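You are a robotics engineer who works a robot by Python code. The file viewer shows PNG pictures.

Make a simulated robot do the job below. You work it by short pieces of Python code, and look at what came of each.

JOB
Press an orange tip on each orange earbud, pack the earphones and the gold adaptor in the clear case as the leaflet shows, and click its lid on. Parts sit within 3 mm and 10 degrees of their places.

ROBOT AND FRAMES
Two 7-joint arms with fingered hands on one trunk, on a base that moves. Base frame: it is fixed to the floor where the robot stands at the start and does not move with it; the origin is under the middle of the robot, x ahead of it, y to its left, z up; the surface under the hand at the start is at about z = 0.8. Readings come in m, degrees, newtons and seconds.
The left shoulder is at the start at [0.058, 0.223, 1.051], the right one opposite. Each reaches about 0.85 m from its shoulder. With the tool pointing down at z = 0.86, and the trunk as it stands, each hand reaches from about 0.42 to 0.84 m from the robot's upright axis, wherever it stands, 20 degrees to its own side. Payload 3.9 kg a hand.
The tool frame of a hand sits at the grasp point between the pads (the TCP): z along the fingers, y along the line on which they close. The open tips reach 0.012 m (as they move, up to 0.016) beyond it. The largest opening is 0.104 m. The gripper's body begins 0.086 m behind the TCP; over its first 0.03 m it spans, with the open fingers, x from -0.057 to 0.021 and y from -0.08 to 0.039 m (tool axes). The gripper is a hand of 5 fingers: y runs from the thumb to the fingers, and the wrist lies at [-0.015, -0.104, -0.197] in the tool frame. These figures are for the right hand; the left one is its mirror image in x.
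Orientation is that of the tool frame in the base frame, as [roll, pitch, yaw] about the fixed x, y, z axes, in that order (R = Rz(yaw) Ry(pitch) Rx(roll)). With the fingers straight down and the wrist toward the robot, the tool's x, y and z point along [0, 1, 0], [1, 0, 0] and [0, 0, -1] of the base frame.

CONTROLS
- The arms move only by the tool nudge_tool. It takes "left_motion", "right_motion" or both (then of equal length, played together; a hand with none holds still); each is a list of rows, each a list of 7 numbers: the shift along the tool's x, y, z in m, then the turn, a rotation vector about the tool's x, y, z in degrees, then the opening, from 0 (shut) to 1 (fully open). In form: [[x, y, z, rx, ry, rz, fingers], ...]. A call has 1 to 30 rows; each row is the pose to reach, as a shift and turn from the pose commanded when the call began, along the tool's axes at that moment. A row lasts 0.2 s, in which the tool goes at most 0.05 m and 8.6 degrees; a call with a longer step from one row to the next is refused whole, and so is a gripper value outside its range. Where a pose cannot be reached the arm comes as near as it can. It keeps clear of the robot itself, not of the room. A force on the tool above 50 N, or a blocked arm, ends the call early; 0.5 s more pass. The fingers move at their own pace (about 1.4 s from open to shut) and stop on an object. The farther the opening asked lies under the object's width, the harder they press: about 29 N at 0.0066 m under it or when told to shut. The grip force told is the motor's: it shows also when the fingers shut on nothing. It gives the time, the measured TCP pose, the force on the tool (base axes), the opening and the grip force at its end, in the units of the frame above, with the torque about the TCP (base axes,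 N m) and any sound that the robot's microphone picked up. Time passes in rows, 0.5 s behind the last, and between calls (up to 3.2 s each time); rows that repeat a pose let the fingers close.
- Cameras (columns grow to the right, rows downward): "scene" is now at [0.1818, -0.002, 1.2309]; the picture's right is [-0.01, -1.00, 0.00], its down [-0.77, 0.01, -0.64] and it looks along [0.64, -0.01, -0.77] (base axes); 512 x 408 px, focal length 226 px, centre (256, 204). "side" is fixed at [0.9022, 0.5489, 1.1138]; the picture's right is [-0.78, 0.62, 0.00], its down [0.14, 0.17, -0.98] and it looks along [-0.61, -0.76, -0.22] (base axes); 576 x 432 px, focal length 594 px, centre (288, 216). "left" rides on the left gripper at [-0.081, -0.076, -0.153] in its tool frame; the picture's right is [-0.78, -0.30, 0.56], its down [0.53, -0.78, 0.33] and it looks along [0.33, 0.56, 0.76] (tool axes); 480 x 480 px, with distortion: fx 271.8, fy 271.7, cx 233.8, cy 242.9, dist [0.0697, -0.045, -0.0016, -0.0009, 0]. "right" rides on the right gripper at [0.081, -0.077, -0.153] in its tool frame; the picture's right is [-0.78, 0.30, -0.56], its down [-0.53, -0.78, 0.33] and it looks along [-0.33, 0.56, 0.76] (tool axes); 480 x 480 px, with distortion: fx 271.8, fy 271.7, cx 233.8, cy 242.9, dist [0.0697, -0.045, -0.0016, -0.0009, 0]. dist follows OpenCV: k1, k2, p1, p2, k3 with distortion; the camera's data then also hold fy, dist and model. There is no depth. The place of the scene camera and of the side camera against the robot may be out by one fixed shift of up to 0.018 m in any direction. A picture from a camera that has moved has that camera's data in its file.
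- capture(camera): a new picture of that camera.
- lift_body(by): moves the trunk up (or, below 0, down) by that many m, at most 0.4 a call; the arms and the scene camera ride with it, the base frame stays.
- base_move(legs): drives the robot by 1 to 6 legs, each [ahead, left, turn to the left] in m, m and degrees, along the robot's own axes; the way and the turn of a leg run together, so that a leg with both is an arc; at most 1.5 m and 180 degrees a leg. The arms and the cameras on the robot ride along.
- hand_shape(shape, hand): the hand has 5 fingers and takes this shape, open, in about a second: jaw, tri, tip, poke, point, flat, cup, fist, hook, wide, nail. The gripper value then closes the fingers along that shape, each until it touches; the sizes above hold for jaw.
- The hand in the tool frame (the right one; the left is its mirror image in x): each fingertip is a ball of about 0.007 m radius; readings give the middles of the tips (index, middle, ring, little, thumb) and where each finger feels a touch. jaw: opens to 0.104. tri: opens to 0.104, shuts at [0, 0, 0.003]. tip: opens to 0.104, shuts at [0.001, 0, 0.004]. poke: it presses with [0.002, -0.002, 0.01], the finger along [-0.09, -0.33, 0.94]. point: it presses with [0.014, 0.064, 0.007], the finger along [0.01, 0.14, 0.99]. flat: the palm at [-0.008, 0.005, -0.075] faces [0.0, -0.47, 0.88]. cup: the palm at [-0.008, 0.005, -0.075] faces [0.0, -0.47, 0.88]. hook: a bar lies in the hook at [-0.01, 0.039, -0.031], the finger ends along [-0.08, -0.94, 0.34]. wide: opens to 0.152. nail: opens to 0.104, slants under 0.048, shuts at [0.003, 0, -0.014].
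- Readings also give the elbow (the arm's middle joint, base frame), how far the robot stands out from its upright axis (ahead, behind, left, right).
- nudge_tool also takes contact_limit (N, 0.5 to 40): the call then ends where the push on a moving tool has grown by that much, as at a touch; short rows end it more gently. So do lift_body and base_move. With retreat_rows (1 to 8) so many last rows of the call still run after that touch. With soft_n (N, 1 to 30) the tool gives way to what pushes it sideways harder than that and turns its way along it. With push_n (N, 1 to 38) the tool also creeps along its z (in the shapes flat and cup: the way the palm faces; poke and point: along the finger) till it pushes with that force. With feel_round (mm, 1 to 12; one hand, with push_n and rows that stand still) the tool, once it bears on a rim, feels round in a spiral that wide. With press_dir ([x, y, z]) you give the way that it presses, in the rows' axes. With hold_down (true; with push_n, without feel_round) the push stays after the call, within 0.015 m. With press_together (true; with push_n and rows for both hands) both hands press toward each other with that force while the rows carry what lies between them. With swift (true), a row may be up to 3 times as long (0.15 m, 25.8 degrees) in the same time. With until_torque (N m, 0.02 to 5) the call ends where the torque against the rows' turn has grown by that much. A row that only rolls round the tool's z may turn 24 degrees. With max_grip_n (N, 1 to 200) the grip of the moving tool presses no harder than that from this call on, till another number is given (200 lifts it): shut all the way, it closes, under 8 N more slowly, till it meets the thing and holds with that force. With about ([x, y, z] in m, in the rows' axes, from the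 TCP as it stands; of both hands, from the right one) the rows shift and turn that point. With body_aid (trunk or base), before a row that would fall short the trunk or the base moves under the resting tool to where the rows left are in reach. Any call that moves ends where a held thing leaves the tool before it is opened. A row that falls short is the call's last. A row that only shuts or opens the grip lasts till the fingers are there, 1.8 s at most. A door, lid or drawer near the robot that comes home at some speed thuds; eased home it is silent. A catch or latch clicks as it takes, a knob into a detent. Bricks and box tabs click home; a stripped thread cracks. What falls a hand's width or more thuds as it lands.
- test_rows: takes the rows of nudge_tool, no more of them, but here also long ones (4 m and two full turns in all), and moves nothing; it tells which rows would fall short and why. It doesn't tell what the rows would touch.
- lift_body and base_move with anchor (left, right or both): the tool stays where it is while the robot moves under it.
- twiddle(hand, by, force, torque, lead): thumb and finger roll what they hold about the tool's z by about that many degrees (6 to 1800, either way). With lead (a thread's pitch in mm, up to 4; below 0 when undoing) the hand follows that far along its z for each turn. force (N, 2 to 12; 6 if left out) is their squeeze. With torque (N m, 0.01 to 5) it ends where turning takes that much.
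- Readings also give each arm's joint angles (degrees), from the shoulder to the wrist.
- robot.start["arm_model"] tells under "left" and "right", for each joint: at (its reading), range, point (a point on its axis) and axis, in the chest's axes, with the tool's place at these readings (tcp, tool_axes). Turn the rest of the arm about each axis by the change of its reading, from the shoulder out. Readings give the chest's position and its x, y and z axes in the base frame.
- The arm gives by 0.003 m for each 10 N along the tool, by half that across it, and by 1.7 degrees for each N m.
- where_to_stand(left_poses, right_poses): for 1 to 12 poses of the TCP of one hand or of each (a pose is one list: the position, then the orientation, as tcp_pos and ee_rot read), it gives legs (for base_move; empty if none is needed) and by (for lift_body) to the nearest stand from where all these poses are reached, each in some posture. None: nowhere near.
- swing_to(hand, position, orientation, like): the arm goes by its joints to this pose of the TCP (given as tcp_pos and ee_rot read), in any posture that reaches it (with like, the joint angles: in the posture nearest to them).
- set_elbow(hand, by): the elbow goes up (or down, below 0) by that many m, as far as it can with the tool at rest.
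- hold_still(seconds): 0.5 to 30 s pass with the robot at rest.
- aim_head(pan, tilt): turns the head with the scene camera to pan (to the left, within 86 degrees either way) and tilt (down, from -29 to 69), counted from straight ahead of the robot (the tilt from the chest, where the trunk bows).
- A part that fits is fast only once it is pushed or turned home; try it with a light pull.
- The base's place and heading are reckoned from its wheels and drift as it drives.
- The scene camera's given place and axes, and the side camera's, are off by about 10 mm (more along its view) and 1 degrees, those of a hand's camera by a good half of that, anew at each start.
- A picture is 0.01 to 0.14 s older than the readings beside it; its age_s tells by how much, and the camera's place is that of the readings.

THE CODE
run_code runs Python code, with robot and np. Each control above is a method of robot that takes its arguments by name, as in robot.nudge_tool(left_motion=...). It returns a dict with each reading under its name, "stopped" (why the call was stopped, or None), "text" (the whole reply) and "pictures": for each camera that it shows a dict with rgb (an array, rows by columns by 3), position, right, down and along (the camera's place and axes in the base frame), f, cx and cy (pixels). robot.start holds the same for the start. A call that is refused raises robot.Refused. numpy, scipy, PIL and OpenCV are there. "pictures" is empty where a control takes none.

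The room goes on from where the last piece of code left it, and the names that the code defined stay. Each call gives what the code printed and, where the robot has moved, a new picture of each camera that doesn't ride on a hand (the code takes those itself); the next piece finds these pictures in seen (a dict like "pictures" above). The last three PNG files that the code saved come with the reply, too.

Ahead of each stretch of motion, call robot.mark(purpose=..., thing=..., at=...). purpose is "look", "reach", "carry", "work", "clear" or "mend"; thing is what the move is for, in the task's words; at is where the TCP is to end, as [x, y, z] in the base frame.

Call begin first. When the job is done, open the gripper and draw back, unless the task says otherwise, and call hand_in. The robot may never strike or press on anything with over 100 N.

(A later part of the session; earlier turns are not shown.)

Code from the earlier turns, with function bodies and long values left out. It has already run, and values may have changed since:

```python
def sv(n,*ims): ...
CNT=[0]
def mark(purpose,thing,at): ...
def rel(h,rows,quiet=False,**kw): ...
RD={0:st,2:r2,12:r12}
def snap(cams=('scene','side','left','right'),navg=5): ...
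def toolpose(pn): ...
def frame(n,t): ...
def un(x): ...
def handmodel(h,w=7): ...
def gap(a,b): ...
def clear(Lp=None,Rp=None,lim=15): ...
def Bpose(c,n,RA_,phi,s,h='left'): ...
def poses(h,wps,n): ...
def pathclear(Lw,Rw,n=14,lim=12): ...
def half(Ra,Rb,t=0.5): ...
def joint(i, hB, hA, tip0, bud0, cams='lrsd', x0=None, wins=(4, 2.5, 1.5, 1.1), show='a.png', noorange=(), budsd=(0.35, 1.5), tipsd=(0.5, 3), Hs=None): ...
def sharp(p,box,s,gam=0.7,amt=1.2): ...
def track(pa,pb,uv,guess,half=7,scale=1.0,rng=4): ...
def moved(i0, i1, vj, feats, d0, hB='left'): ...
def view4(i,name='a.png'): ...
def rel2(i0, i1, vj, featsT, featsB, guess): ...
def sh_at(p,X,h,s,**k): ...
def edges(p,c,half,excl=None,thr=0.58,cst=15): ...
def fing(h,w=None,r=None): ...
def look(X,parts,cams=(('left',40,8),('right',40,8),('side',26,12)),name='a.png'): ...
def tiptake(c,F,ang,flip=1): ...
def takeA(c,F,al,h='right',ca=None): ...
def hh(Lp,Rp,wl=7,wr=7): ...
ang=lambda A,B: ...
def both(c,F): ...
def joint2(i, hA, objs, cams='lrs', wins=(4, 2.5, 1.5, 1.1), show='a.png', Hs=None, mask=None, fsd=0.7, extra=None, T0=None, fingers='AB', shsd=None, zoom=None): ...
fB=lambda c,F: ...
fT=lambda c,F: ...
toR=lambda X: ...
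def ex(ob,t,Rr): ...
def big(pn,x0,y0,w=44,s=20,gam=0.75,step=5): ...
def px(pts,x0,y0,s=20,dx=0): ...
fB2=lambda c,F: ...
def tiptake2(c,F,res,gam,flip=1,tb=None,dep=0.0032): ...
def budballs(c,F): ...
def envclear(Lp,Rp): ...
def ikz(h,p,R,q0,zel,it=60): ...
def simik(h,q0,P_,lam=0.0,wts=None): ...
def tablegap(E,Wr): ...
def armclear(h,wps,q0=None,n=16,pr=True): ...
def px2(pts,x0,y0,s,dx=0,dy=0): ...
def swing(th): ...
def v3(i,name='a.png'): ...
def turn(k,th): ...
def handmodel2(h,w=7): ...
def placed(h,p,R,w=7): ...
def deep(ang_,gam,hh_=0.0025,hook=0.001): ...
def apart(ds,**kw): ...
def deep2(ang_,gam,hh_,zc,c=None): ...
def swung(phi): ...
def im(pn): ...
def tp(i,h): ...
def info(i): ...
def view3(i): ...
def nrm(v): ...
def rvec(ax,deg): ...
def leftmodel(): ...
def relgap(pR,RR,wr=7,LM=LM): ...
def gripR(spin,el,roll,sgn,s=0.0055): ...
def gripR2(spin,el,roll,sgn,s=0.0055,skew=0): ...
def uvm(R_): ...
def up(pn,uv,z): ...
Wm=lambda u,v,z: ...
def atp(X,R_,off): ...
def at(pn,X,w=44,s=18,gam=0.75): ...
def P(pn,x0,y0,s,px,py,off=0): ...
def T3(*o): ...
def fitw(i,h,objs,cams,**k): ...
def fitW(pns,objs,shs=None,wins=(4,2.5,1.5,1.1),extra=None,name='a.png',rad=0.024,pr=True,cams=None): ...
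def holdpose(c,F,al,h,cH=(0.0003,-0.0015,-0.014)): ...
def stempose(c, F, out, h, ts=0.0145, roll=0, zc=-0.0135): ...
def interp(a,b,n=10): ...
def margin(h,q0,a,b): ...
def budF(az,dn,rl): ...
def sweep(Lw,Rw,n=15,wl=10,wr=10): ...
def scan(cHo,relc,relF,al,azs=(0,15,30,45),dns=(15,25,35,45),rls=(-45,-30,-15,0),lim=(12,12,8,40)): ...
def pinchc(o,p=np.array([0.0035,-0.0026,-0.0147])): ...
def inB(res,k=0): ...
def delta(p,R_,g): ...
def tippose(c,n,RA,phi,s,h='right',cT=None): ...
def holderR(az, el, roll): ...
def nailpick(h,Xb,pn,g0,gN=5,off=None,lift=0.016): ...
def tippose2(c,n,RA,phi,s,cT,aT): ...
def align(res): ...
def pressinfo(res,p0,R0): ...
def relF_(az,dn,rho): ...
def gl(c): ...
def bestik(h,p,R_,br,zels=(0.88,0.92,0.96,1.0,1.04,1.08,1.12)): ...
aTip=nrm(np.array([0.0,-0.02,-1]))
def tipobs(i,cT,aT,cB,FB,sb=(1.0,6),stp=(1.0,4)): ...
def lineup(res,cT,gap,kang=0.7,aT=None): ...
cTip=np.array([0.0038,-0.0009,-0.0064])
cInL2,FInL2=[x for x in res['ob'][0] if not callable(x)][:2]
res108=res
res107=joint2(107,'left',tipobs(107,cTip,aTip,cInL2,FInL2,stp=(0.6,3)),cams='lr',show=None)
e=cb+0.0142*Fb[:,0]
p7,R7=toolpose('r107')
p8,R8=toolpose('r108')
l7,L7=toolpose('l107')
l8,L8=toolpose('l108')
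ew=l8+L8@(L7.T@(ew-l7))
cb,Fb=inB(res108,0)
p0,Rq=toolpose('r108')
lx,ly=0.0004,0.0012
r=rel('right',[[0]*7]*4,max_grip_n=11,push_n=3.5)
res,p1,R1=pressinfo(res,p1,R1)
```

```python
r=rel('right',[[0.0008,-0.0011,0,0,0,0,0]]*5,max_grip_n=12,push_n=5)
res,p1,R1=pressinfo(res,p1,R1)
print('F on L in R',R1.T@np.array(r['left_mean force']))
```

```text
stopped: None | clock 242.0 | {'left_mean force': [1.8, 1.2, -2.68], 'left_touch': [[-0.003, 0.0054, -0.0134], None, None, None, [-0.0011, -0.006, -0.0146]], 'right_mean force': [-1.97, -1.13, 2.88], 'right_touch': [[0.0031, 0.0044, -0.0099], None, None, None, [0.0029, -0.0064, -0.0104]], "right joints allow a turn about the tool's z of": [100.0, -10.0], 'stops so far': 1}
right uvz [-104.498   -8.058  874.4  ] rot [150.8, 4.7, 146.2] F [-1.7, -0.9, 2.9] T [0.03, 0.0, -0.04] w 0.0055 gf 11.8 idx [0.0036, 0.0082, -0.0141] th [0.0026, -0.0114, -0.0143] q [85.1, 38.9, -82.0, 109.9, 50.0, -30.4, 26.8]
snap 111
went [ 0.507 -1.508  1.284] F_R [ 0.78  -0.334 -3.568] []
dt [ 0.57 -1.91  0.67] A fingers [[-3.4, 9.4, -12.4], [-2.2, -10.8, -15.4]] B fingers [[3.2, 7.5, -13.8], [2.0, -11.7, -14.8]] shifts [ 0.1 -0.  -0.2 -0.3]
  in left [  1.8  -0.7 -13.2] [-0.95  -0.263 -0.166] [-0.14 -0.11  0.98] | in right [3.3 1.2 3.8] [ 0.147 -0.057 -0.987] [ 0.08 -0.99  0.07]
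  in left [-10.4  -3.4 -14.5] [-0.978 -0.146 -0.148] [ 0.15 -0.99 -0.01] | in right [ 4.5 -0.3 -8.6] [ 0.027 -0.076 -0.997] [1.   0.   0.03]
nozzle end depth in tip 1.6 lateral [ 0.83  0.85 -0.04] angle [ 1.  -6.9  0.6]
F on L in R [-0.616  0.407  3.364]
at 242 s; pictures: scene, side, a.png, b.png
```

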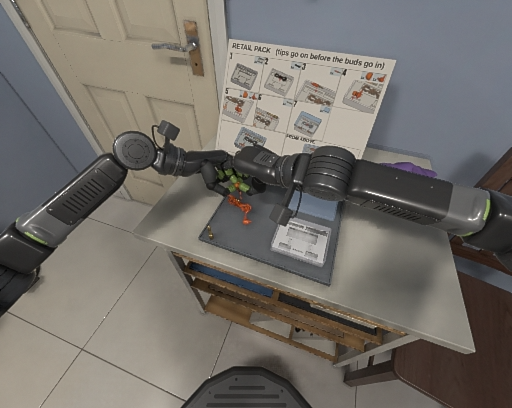

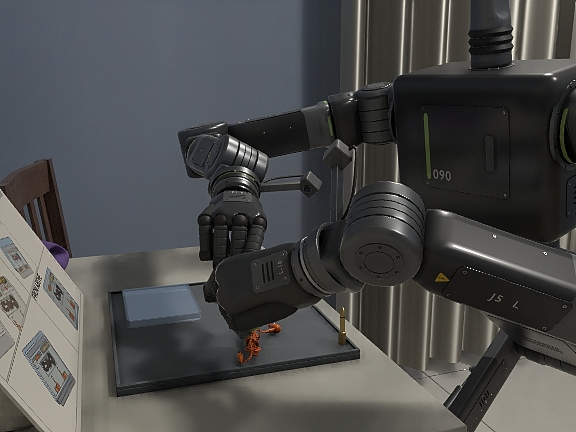

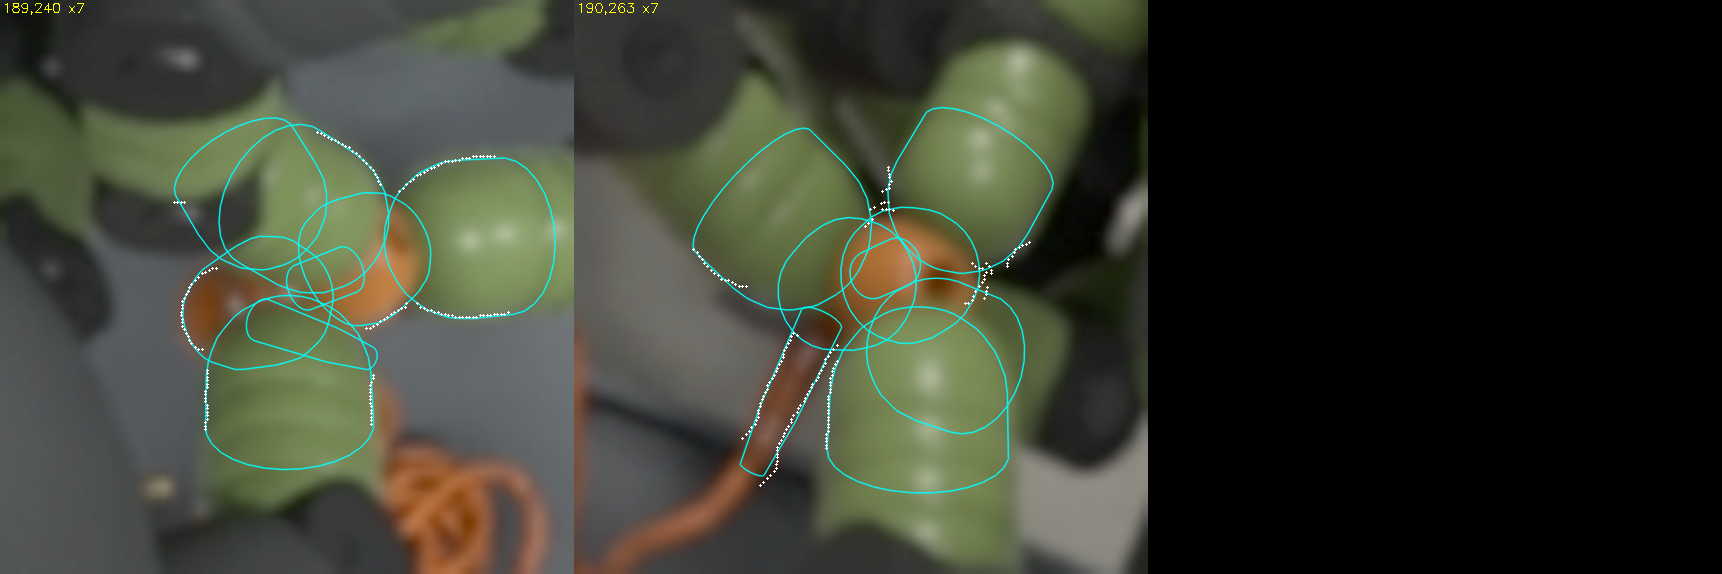

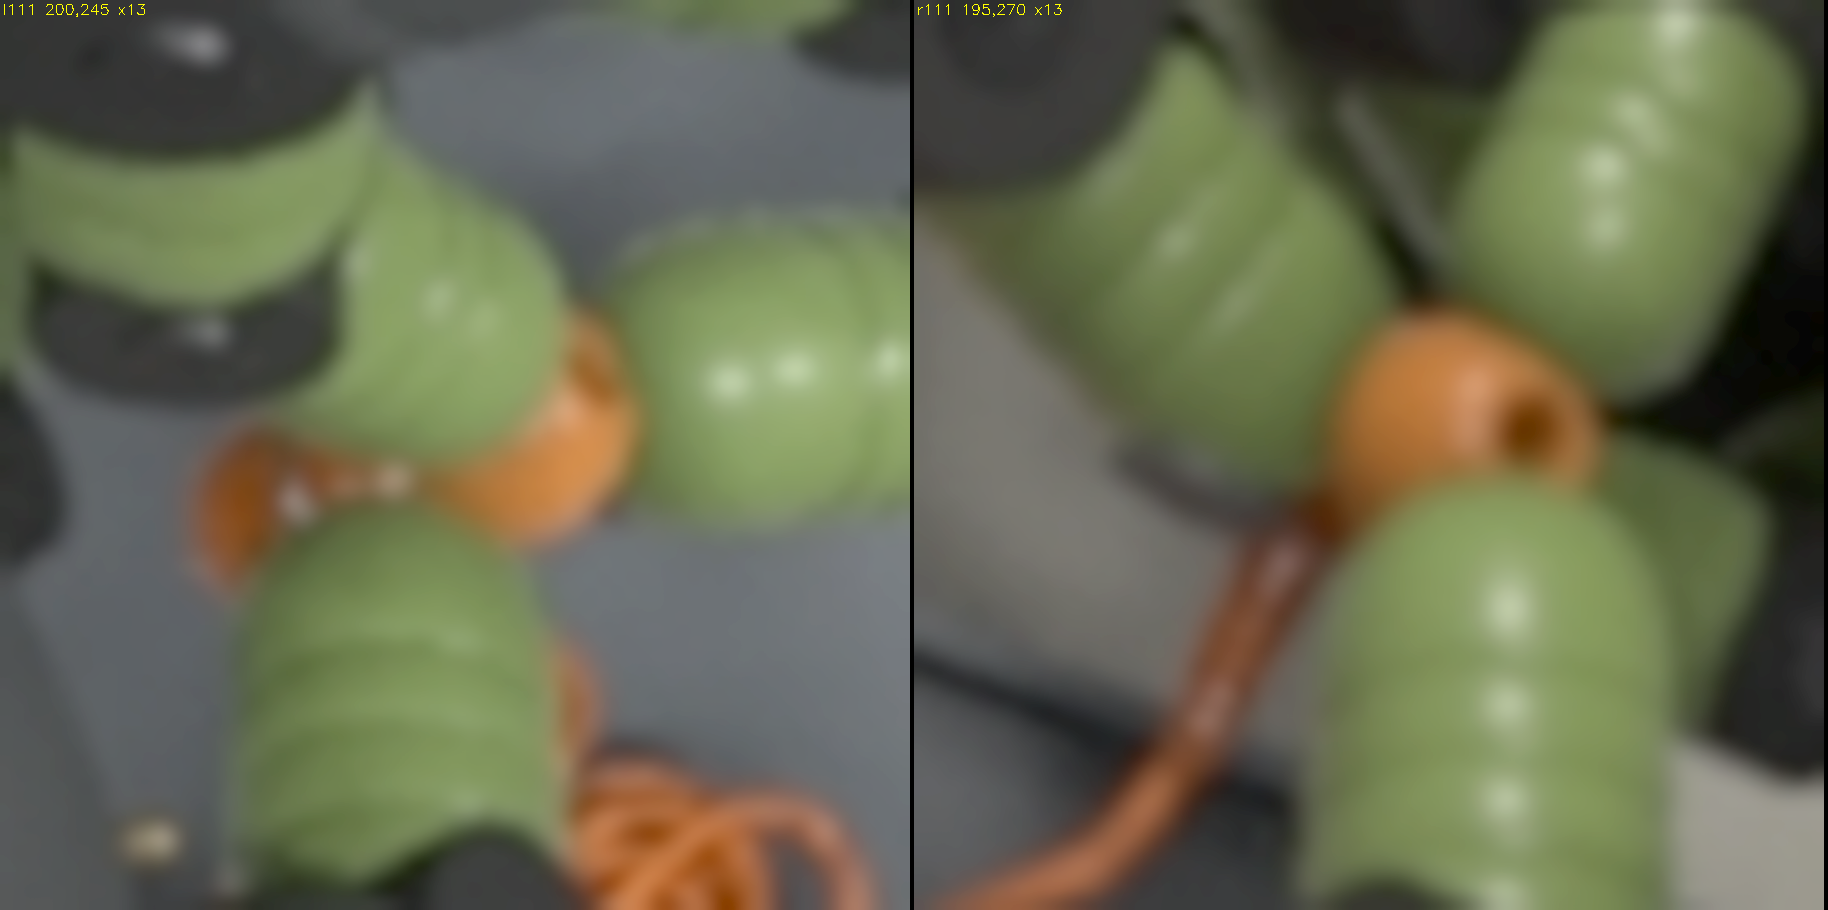

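```python
rows=[[0,0,0,0.3,-2,0,0],[0,0,0,0.5,-3.5,0,0]]+[[0,0,0,0.5,-3.5,0,0]]*6
try:
    r=rel('right',rows,max_grip_n=13,push_n=10,about=[0.0043,-0.0006,-0.008],press_dir=[-0.1,0.04,0.99])
except robot.Refused as e:
    print('refused',e)
res,p1,R1=pressinfo(res,p1,R1)
print('F on L in R',R1.T@np.array(r['left_mean force'])); print(r['text'][:600])
```

```text
stopped: None | clock 244.0 | {'left_mean force': [3.47, 2.54, -5.88], 'left_touch': [[-0.0058, 0.0029, -0.0127], None, None, None, [-0.004, -0.0048, -0.0163]], 'right_mean force': [-3.24, -2.58, 6.12], 'right_touch': [[0.0034, 0.0032, -0.012], None, None, None, [0.0023, -0.0068, -0.0112]], "right joints allow a turn about the tool's z of": [100.0, -10.0], 'stops so far': 1}
right uvz [-107.639   -6.251  868.9  ] rot [151.0, 7.7, 144.7] F [-4.9, -3.8, 7.1] T [0.02, 0.02, 0.02] w 0.0067 gf 12.8 idx [0.0043, 0.0081, -0.0145] th [0.0032, -0.0123, -0.0163] q [82.9, 37.7, -80.3, 110.7, 42.8, -33.9, 29.8]
snap 112
went [1.416 1.363 5.398] F_R [ 0.334 -0.451 -7.368] []
dt [ 0.6  -1.63 -0.97] A fingers [[-6.5, 6.8, -13.3], [-2.8, -8.9, -15.9]] B fingers [[4.2, 8.1, -14.5], [2.5, -12.1, -16.8]] shifts [-0.1 -0.1 -0.2 -0.1]
  in left [  3.7   1.  -14. ] [-0.939 -0.309 -0.147] [-0.08 -0.22  0.97] | in right [-0.5  0.1  1.5] [ 0.136 -0.079 -0.988] [ 0.2  -0.97  0.11]
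  in left [ -5.4  -4.9 -14.7] [-0.97  -0.182 -0.161] [ 0.19 -0.98 -0.  ] | in right [ 3.6 -1.4 -8.3] [ 0.005 -0.067 -0.998] [1.   0.   0.01]
nozzle end depth in tip 4.2 lateral [-2.23  0.72 -0.06] angle [-0.7 -7.5  0.5]
F on L in R [-0.575  0.641  7.234]
clock: 244.0
left_tcp_pos: [0.5355, 0.0166, 0.8611]
left_ee_rot: [-180.0, 48.2, 61.7]
left_wrist_force: [4.6, 3.8, -7.6]
left_mean force: [3.47, 2.54, -5.88]
left_wrist_torque: [-0.11, 0.11, -0.02]
left_grip_width: 0.0016
left_grasp_force: 14.2
left_shape: nail
left_fingertips: [[-0.0061, 0.0071, -0.0136], [0.0068, -0.0035, -0.0591], [0.0247, -0.0039, -0.0654], [0.0367, -0.0056, -0.0702], [-0.0021, -0.0087, -0.0161]]
left_touch: [[-0.0058, 0.0029, -0.0127], -, -, -, [-0.004, -0.0048, -0.0163]]
left_joint angles: [63.6, 33.6, -48.6, 92.8, 89.6, -58.0, 28.0]
left_elbow: [0.2934, 0.39, 0.8987]
ri
at 244 s; pictures: scene, side, a.png, b.png
```

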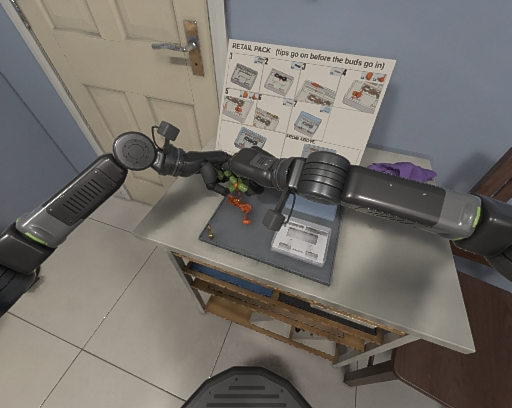

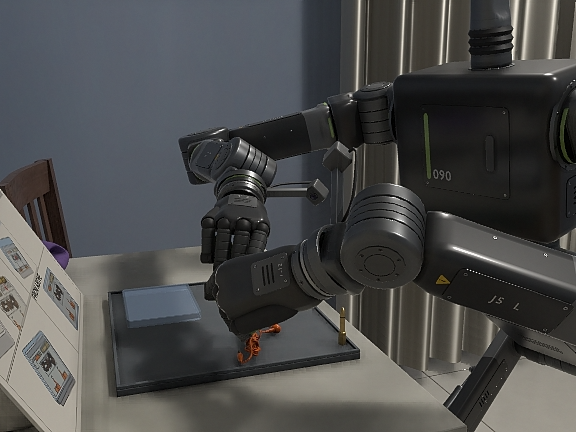

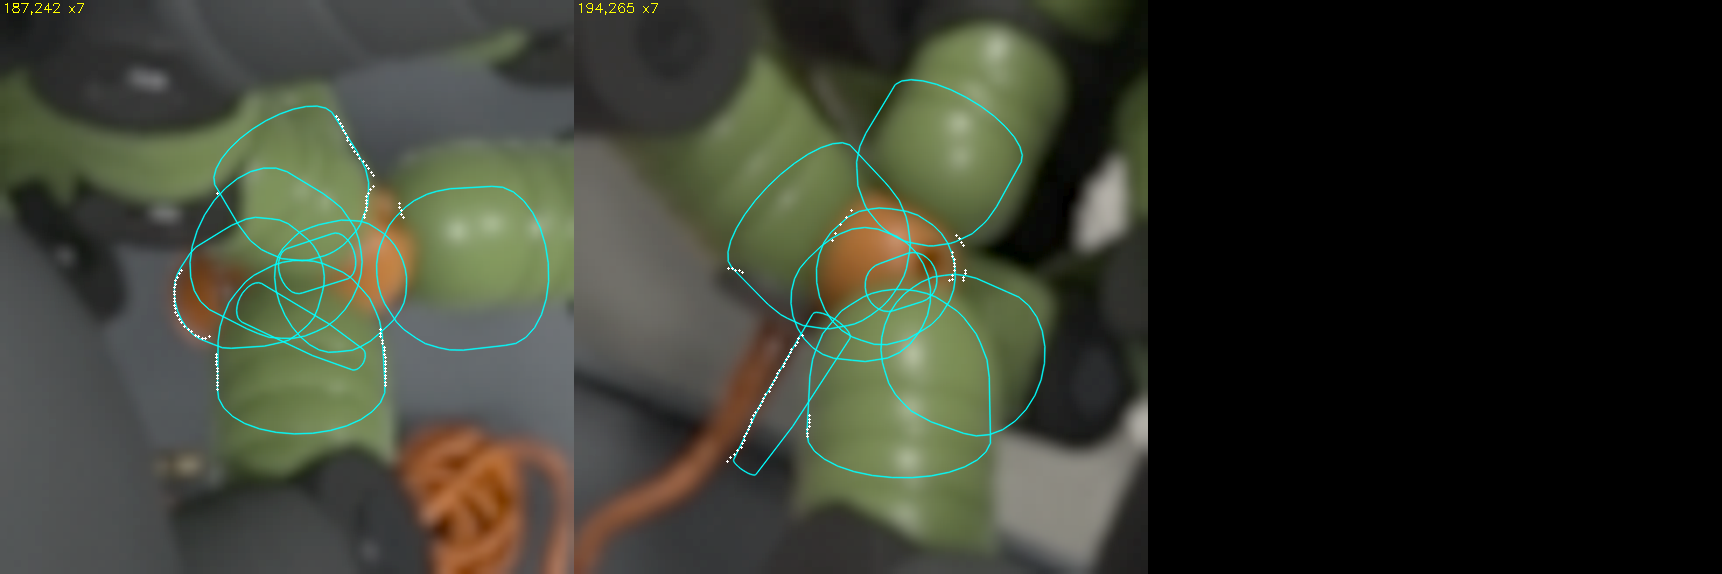

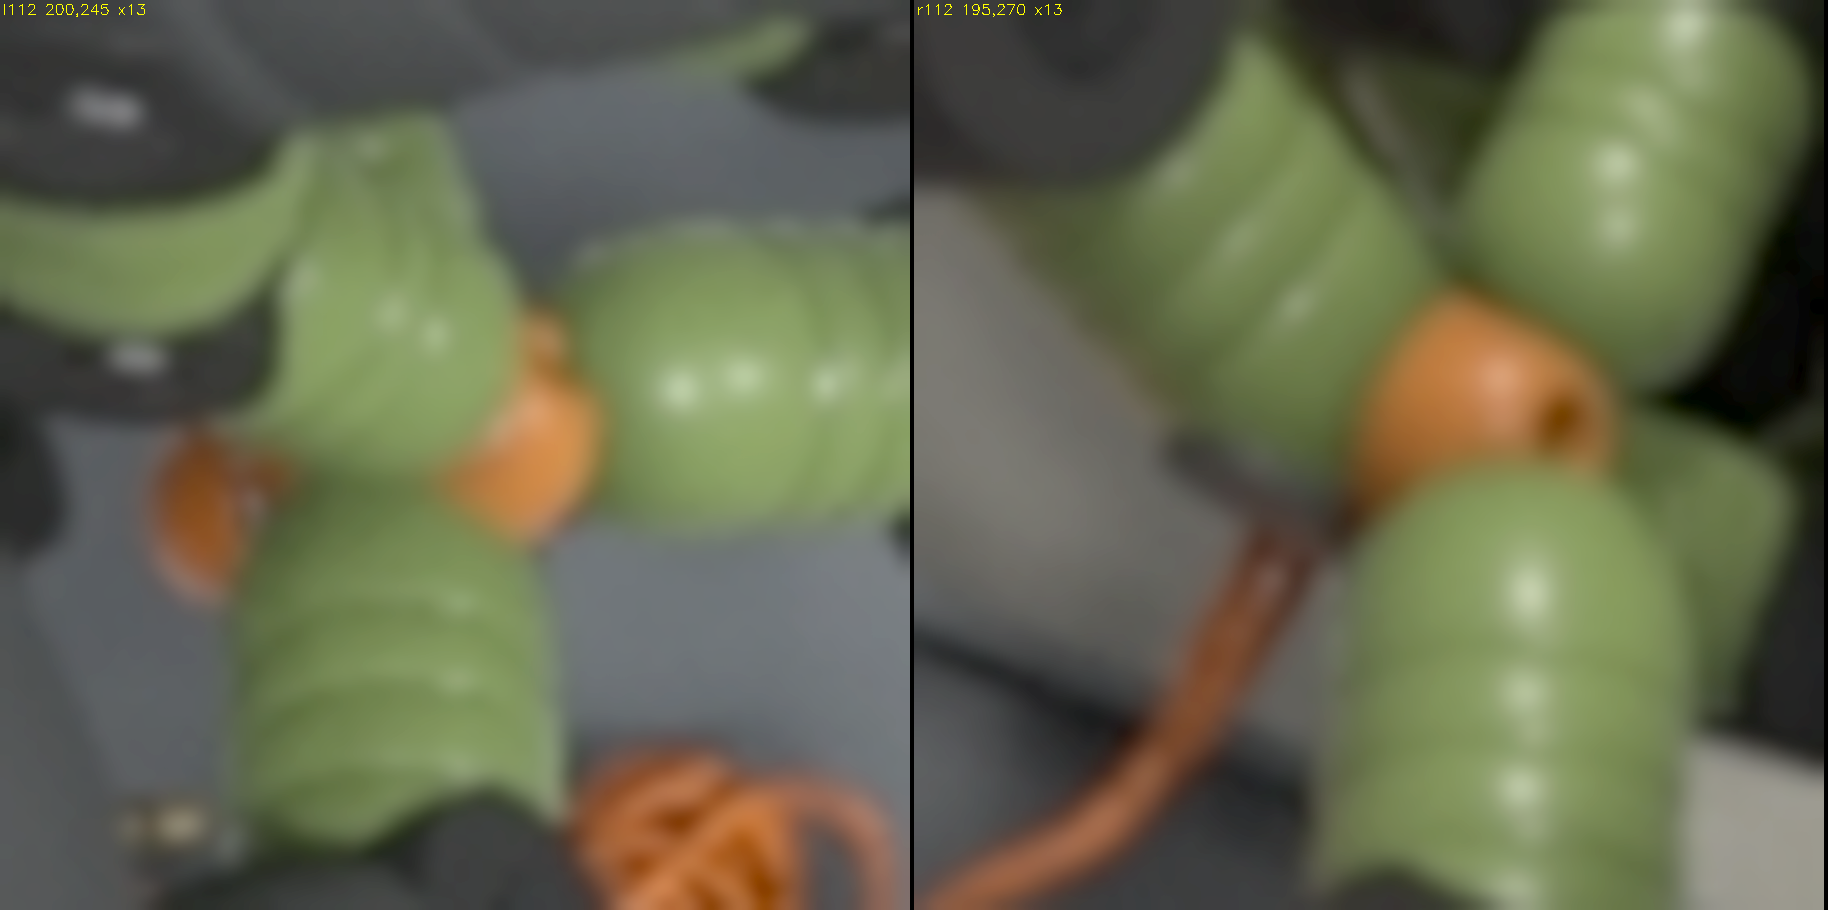

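```python
print([l for l in r['text'].split('\n') if 'heard' in l or 'sound' in l])
mark('mend','second orange tip',p1-0.009*R1[:,2])
r=rel('right',[[0,0,-0.003,0,0,0,0],[0,0,-0.006,0,0,0,0],[0,0,-0.008,0,0,0,0]],max_grip_n=6)
snap(navg=8); i=CNT[0]; info(i); print([l for l in r['text'].split('\n') if 'heard' in l or 'sound' in l])
sv('b.png',big('l%d'%i,200,245,70,13,gam=0.7),big('r%d'%i,195,270,70,13,gam=0.7))
```

```text
[]
stopped: None | clock 245.1 | {'left_touch': [[-0.0047, 0.003, -0.0135], None, None, None, [-0.0053, -0.005, -0.0159]], 'right_touch': [[0.0042, 0.0027, -0.0123], None, None, None, [0.0041, -0.0064, -0.0119]], "right joints allow a turn about the tool's z of": [100.0, -10.0], 'stops so far': 1}
right uvz [-104.118   -5.669  874.2  ] rot [151.1, 7.7, 144.6] F [-0.9, -2.0, 2.7] T [0.03, 0.0, 0.03] w 0.0046 gf 6.4 idx [0.0038, 0.0084, -0.0136] th [0.002, -0.0108, -0.0153] q [83.4, 38.2, -80.1, 111.5, 43.4, -34.6, 29.8]
snap 113
113 w 0.0023 0.0046 gf 14.2 6.4
   Rtouch [0.0042, 0.0027, -0.0123] [0.0041, -0.0064, -0.0119] Rtips [0.0038, 0.0084, -0.0136] [0.002, -0.0108, -0.0153]
   Ltouch [-0.0047, 0.003, -0.0135] [-0.0053, -0.005, -0.0159] Ltips [-0.0058, 0.0057, -0.0144] [-0.004, -0.009, -0.0156]
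   pinch->bud in L [-7.749  0.645 -0.691] 7.8
   F on L in L [ 3.326 -1.817  0.467] F on R in R [-0.783 -0.618 -3.332] TL [-0.04, -0.02, -0.02] TR [0.03, 0.0, 0.03]
[]
at 245 s; pictures: scene, side, b.png
```

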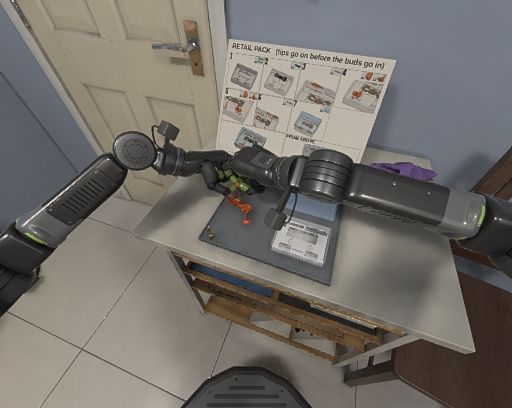

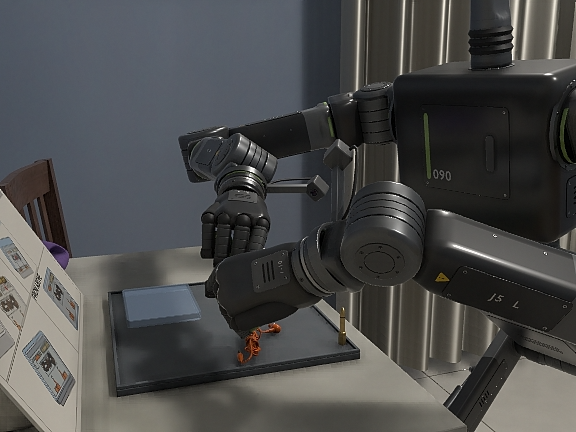

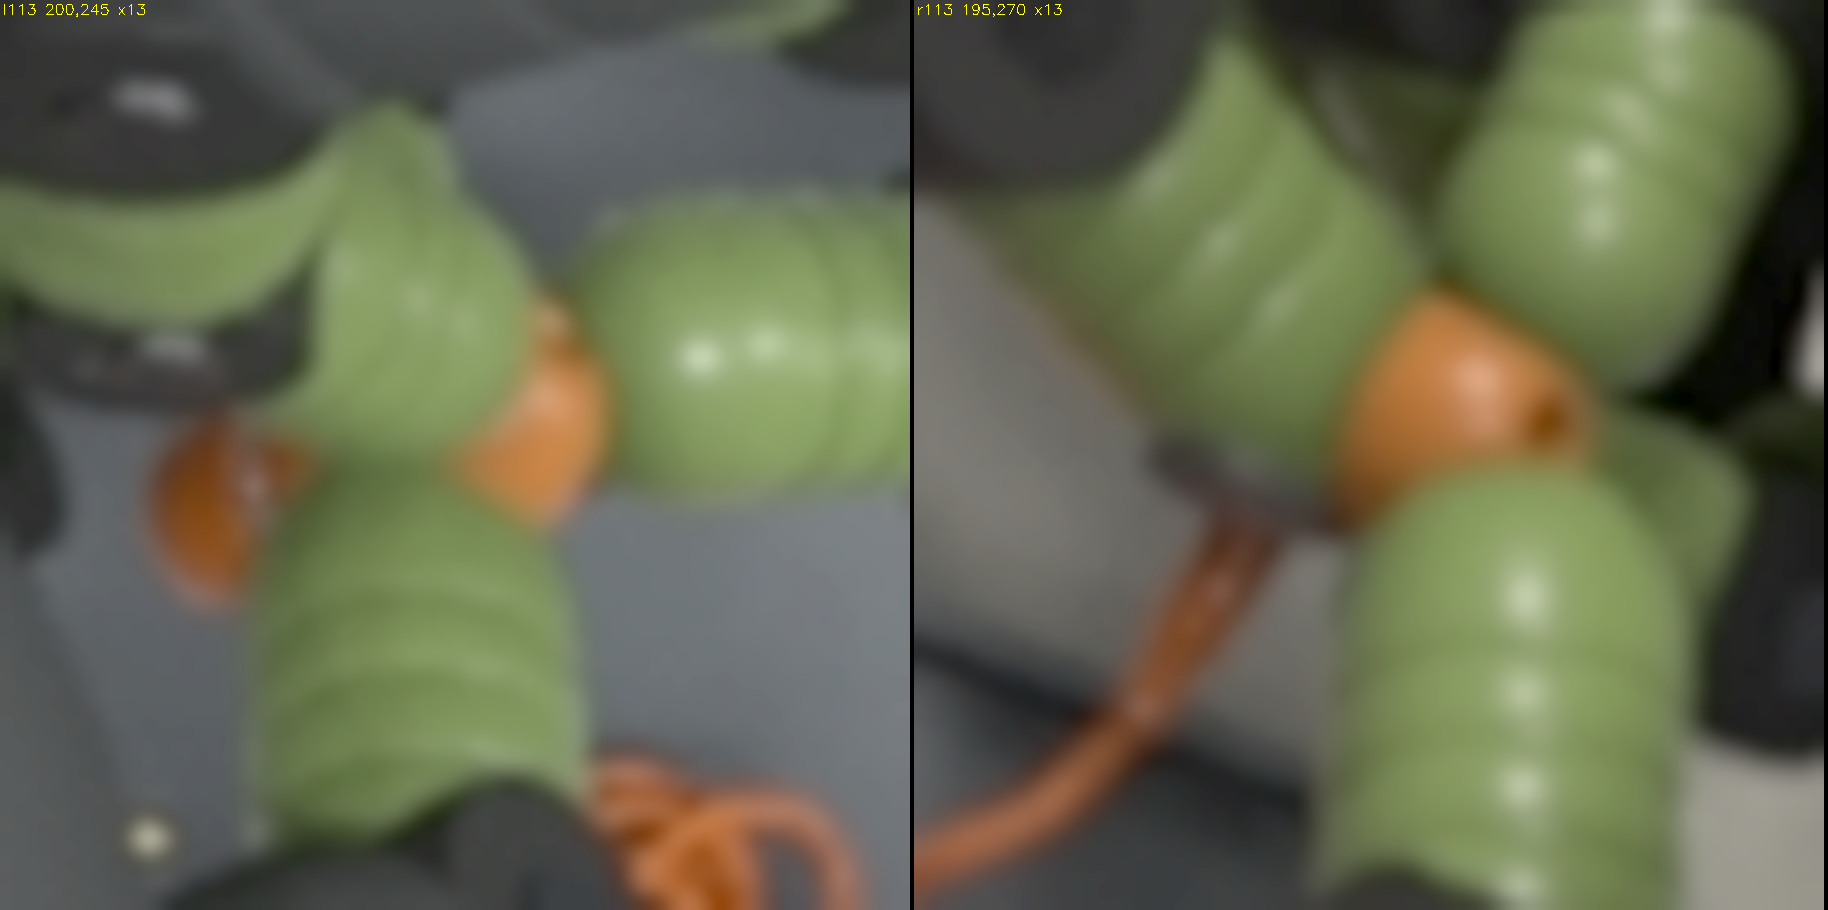

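```python
bL=np.array([0.0045,-0.0012,-0.0135]); FL_=frame(nrm(np.array([-0.96,-0.2,-0.17])),np.array([-0.15,-0.1,0.98]))
pL,RL=toolpose('l113'); pR,RR=toolpose('r113')
res=joint2(113,'left',tipobs(113,np.array([0.0048,-0.0012,-0.0075]),nrm(np.array([-0.2,-0.03,-1])),bL,FL_,sb=(1.5,8),stp=(1.5,10)),cams='lr',wins=(3,2,1.5,1.1))
align(res)
for k in (105,108,111,112,113):
    print(k,RD[k]['right_grip_width'],RD[k]['right_grasp_force'],RD[k]['right_fingertips'][0],RD[k]['right_fingertips'][4],RD[k]['right_touch'][0],RD[k]['right_touch'][4])
sv('b.png',*[big('r%d'%k,215,280,44,11,gam=0.7) for k in (108,111,112,113)])
sv('c.png',*[big('l%d'%k,207,255,48,10,gam=0.7) for k in (108,111,112,113)])
```

```text
dt [ 0.39 -0.28  1.29] A fingers [[-6.0, 5.8, -14.2], [-4.1, -9.3, -15.9]] B fingers [[2.3, 8.1, -13.8], [1.9, -11.2, -15.6]] shifts [-0.1  0.  -0.3 -0.2]
  in left [  4.3   1.  -13.3] [-0.949 -0.306 -0.074] [-0.03 -0.15  0.99] | in right [4.5 1.  5. ] [ 0.129 -0.154 -0.98 ] [ 0.14 -0.98  0.17]
  in left [ -8.3  -2.3 -14.2] [-0.986 -0.074 -0.148] [ 0.08 -1.   -0.02] | in right [ 5.5 -1.1 -7.9] [-0.105 -0.08  -0.991] [ 0.99 -0.   -0.11]
nozzle end depth in tip 0.9 lateral [ 0.93 -0.01 -0.1 ] angle [ -4.3 -13.3   1.5]
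105 0.0062 6.1 [0.0038, 0.009, -0.0123] [0.0031, -0.012, -0.0155] [0.0034, 0.0037, -0.0093] [0.0024, -0.0069, -0.0101]
108 0.0063 6.4 [0.0038, 0.009, -0.0123] [0.0031, -0.012, -0.0155] [0.0035, 0.0039, -0.0093] [0.003, -0.0071, -0.01]
111 0.0055 11.8 [0.0036, 0.0082, -0.0141] [0.0026, -0.0114, -0.0143] [0.0031, 0.0044, -0.0099] [0.0029, -0.0064, -0.0104]
112 0.0067 12.8 [0.0043, 0.0081, -0.0145] [0.0032, -0.0123, -0.0163] [0.0034, 0.0032, -0.012] [0.0023, -0.0068, -0.0112]
113 0.0046 6.4 [0.0038, 0.0084, -0.0136] [0.002, -0.0108, -0.0153] [0.0042, 0.0027, -0.0123] [0.0041, -0.0064, -0.0119]
at 245 s; pictures: a.png, b.png, c.png
```

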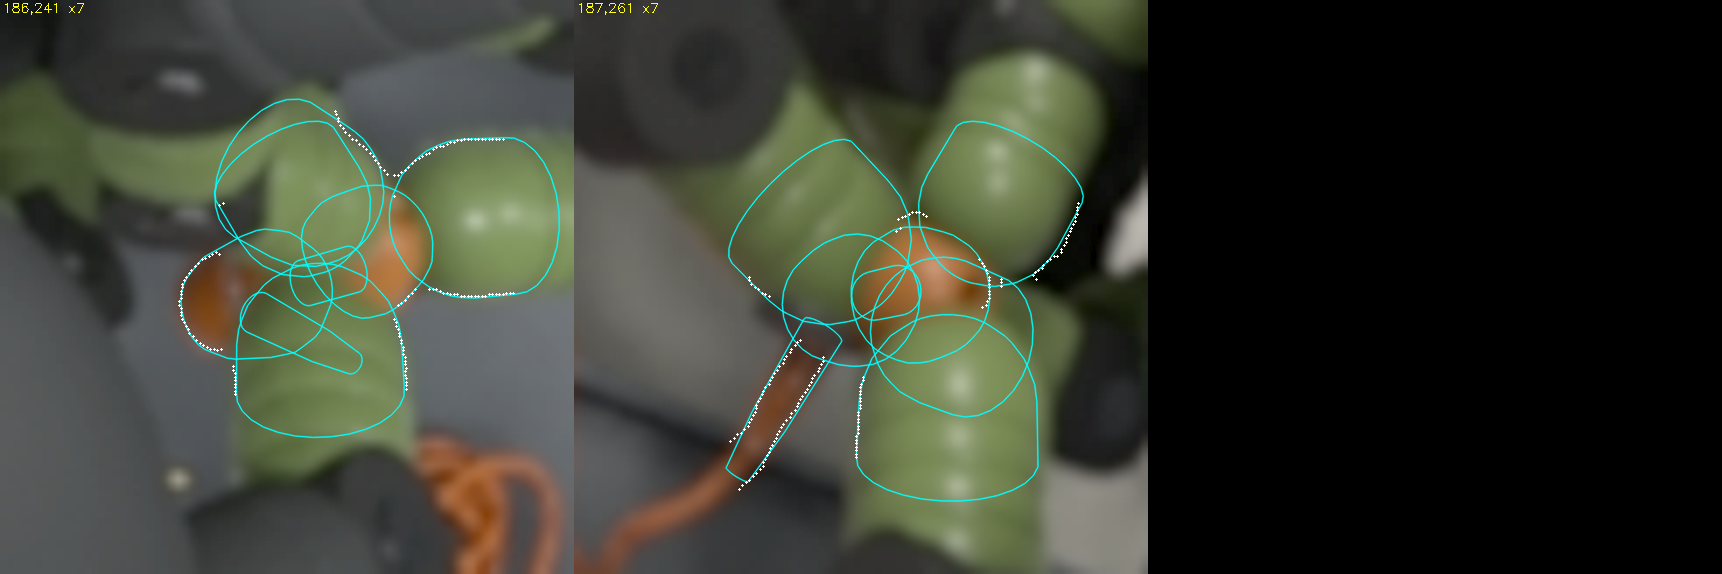

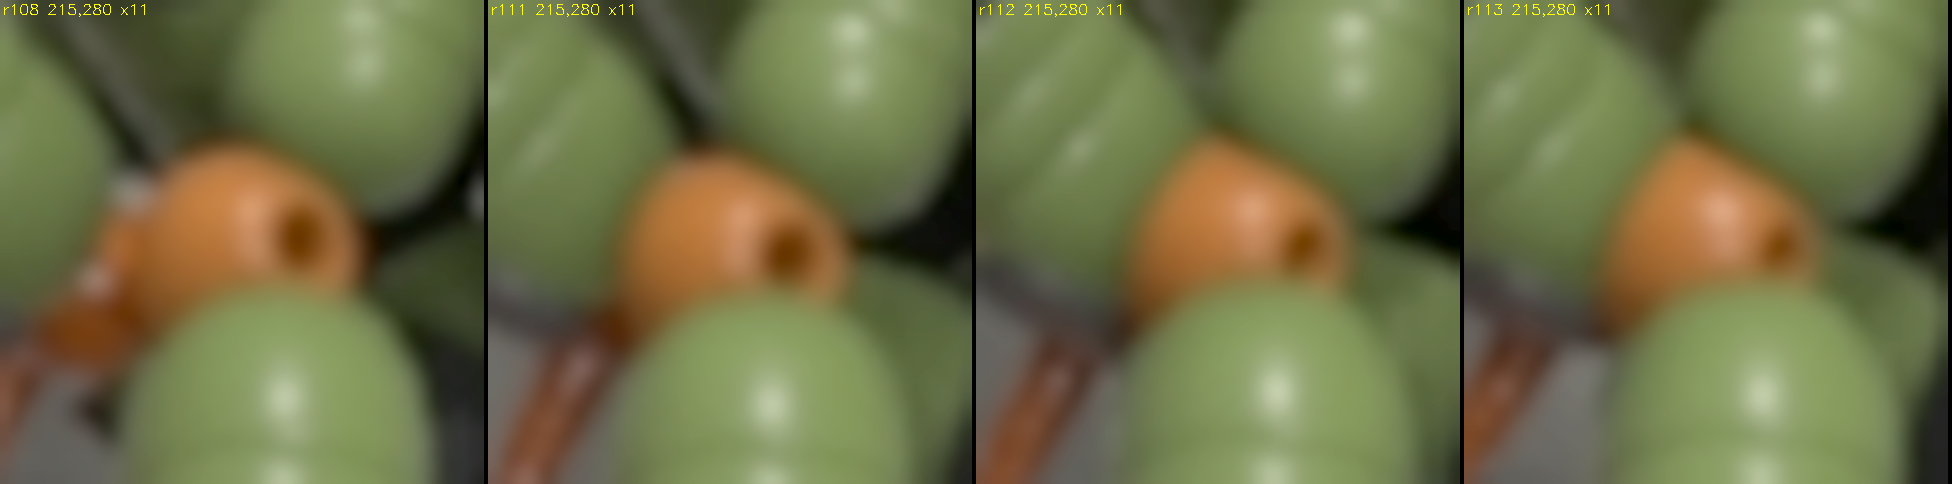

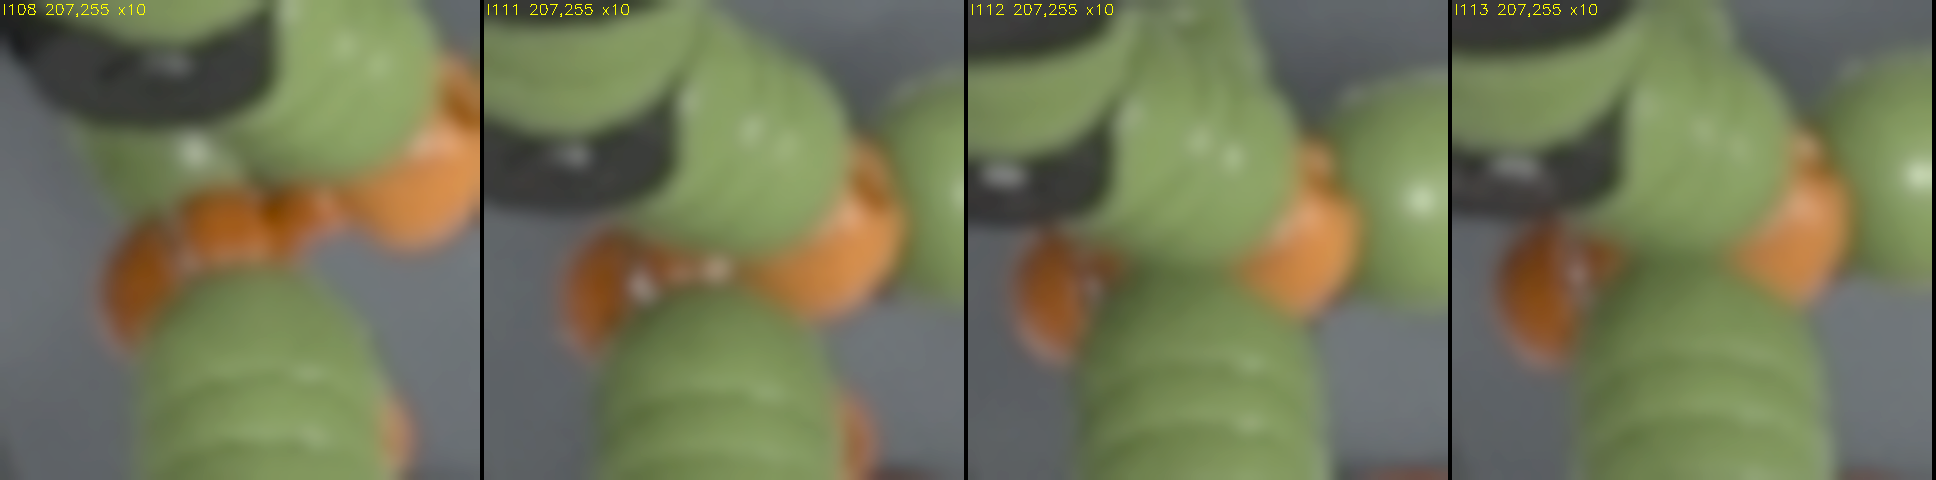

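```python
r=rel('right',[[0,0,-0.0015,0,0,0,0],[0,0,-0.003,0,0,0,0],[0,0,-0.004,0,0,0,0],[0,0,-0.004,0,0,0,0],[0,0,-0.004,0,0,0,0]])
snap(navg=8); i=CNT[0]; info(i); print([l for l in r['text'].split('\n') if 'heard' in l or 'sound' in l])
sv('b.png',big('l%d'%i,200,245,70,13,gam=0.7),big('r%d'%i,195,270,70,13,gam=0.7))
```

```text
stopped: None | clock 246.2 | {'left_mean force': [-2.32, 1.62, 0.13], 'left_touch': [[-0.0043, 0.003, -0.014], None, None, None, [-0.0052, -0.0051, -0.0171]], 'right_mean force': [1.87, -1.1, 0.41], 'right_touch': [[0.0043, 0.0043, -0.0115], None, None, None, [0.0028, -0.0053, -0.0096]], "right joints allow a turn about the tool's z of": [100.0, -10.0], 'stops so far': 1}
right uvz [-103.54    -7.482  876.9  ] rot [151.1, 7.7, 144.6] F [1.9, -1.1, -0.4] T [0.0, 0.01, 0.03] w 0.0043 gf 6.2 idx [0.0043, 0.0073, -0.0131] th [0.002, -0.0108, -0.0153] q [83.6, 38.4, -80.0, 111.8, 43.7, -34.8, 29.8]
snap 114
114 w 0.0023 0.0043 gf 14.4 6.2
   Rtouch [0.0043, 0.0043, -0.0115] [0.0028, -0.0053, -0.0096] Rtips [0.0043, 0.0073, -0.0131] [0.002, -0.0108, -0.0153]
   Ltouch [-0.0043, 0.003, -0.014] [-0.0052, -0.0051, -0.0171] Ltips [-0.0058, 0.0057, -0.0144] [-0.004, -0.009, -0.0156]
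   pinch->bud in L [-9.514 -0.455 -0.668] 9.5
   F on L in L [ 0.541 -2.244  0.284] F on R in R [-2.113 -0.155  0.702] TL [-0.03, -0.04, -0.03] TR [0.0, 0.01, 0.03]
[]
at 246 s; pictures: scene, side, b.png
```

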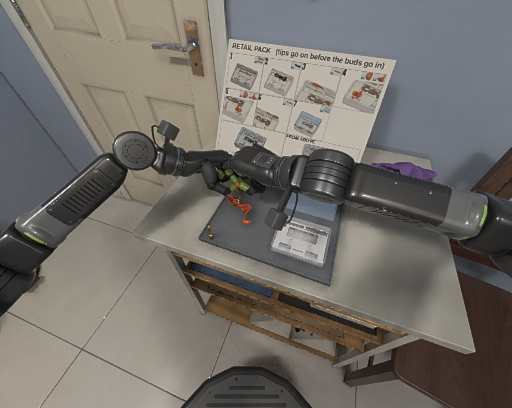

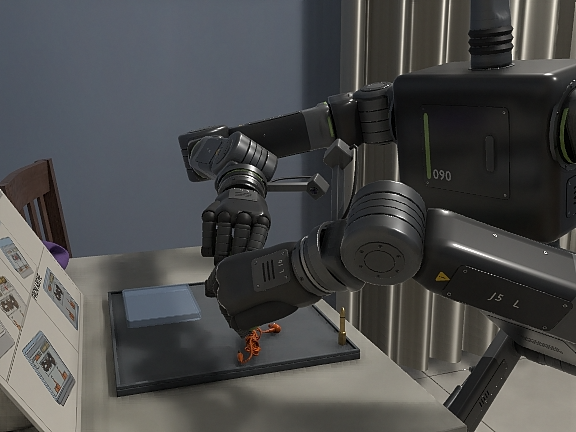

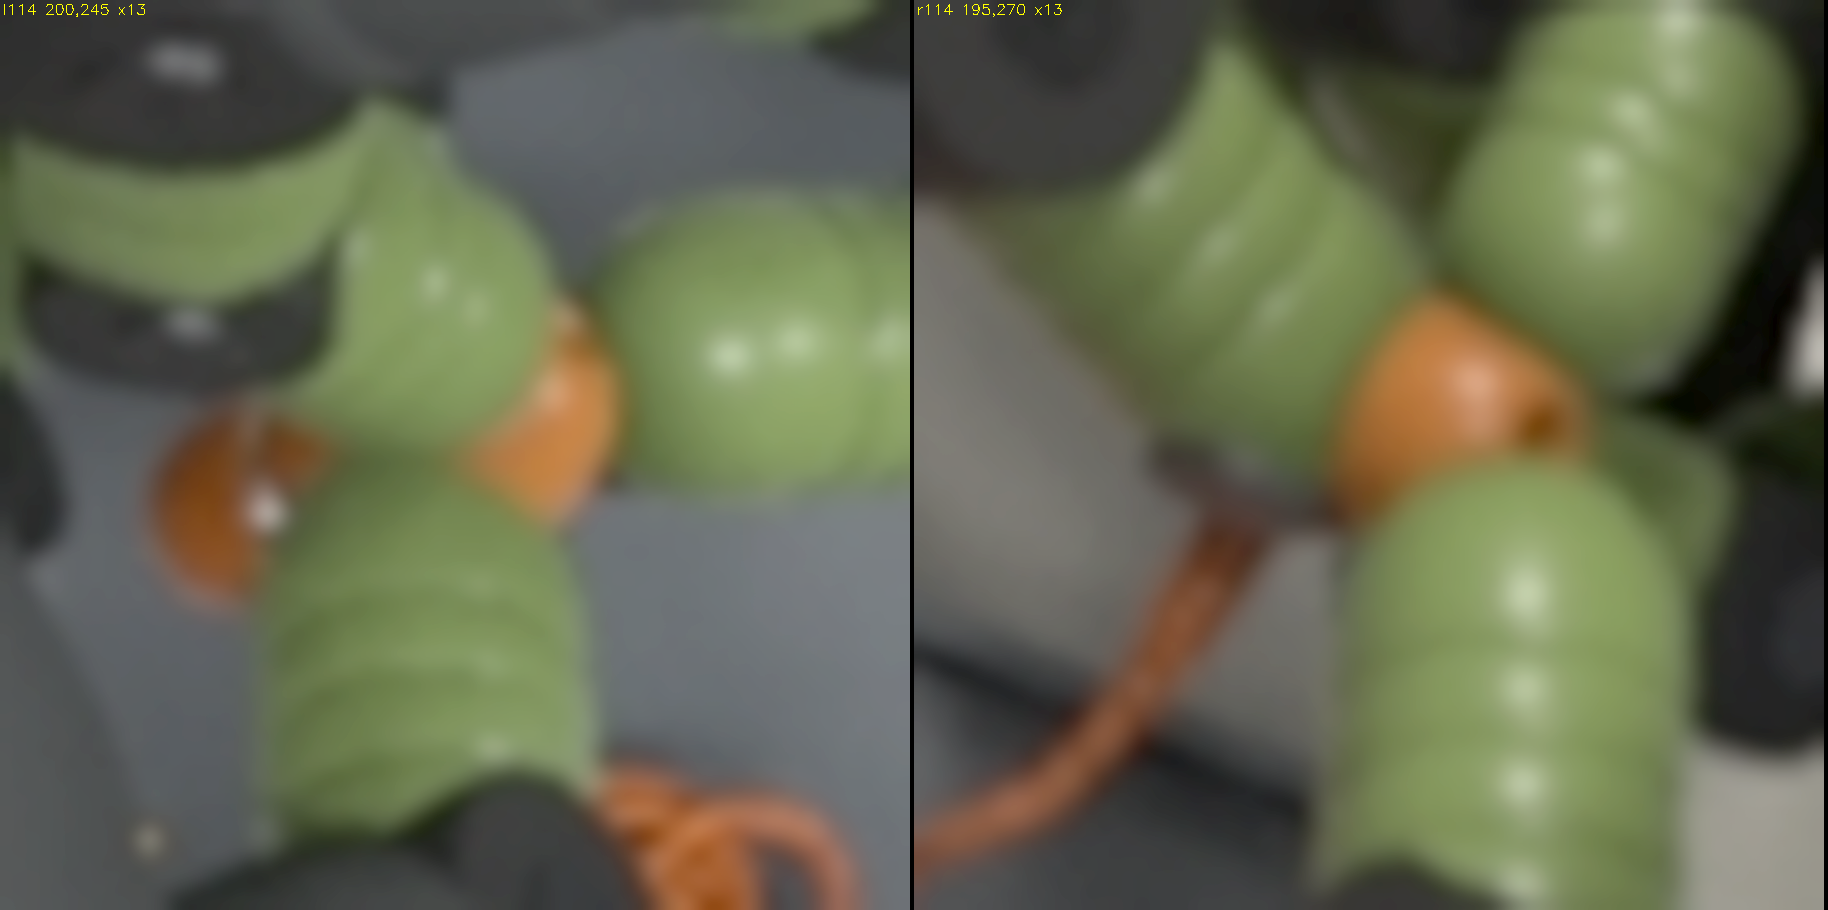

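```python
r=rel('right',[[-0.0015,0,0,0,0,0,0],[-0.0023,0,0,0,0,0,0],[-0.0023,0,-0.001,0,0,0,0],[-0.0023,0,-0.0025,0,0,0,0],[-0.0023,0,-0.004,0,0,0,0]])
snap(navg=8); i=CNT[0]; info(i); print([l for l in r['text'].split('\n') if 'heard' in l or 'sound' in l])
sv('b.png',big('l%d'%i,200,245,70,13,gam=0.7),big('r%d'%i,195,270,70,13,gam=0.7))
```

```text
stopped: None | clock 247.7 | {'left_touch': [[-0.0046, 0.0033, -0.0145], None, None, None, [-0.0037, -0.0034, -0.0157]], 'right_touch': [[0.0041, 0.0037, -0.0096], None, None, None, [0.0038, -0.0057, -0.0089]], "right joints allow a turn about the tool's z of": [100.0, -10.0], 'stops so far': 1}
right uvz [-99.153  -6.359 880.6  ] rot [151.0, 7.7, 144.6] F [0.7, 0.5, -0.7] T [0.0, 0.01, 0.03] w 0.0033 gf 3.0 idx [0.003, 0.0088, -0.0133] th [0.0038, -0.0107, -0.015] q [84.1, 39.0, -80.0, 112.2, 44.5, -34.8, 29.5]
snap 115
115 w 0.002 0.0033 gf 6.7 3.0
   Rtouch [0.0041, 0.0037, -0.0096] [0.0038, -0.0057, -0.0089] Rtips [0.003, 0.0088, -0.0133] [0.0038, -0.0107, -0.015]
   Ltouch [-0.0046, 0.0033, -0.0145] [-0.0037, -0.0034, -0.0157] Ltips [-0.006, 0.0064, -0.0156] [-0.0063, -0.0094, -0.0161]
   pinch->bud in L [-14.623  -0.324   0.224] 14.6
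   F on L in L [-1.577  0.233  0.859] F on R in R [-0.185  0.357  1.034] TL [0.0, 0.01, 0.02] TR [0.0, 0.01, 0.03]
[]
at 248 s; pictures: scene, side, b.png
```

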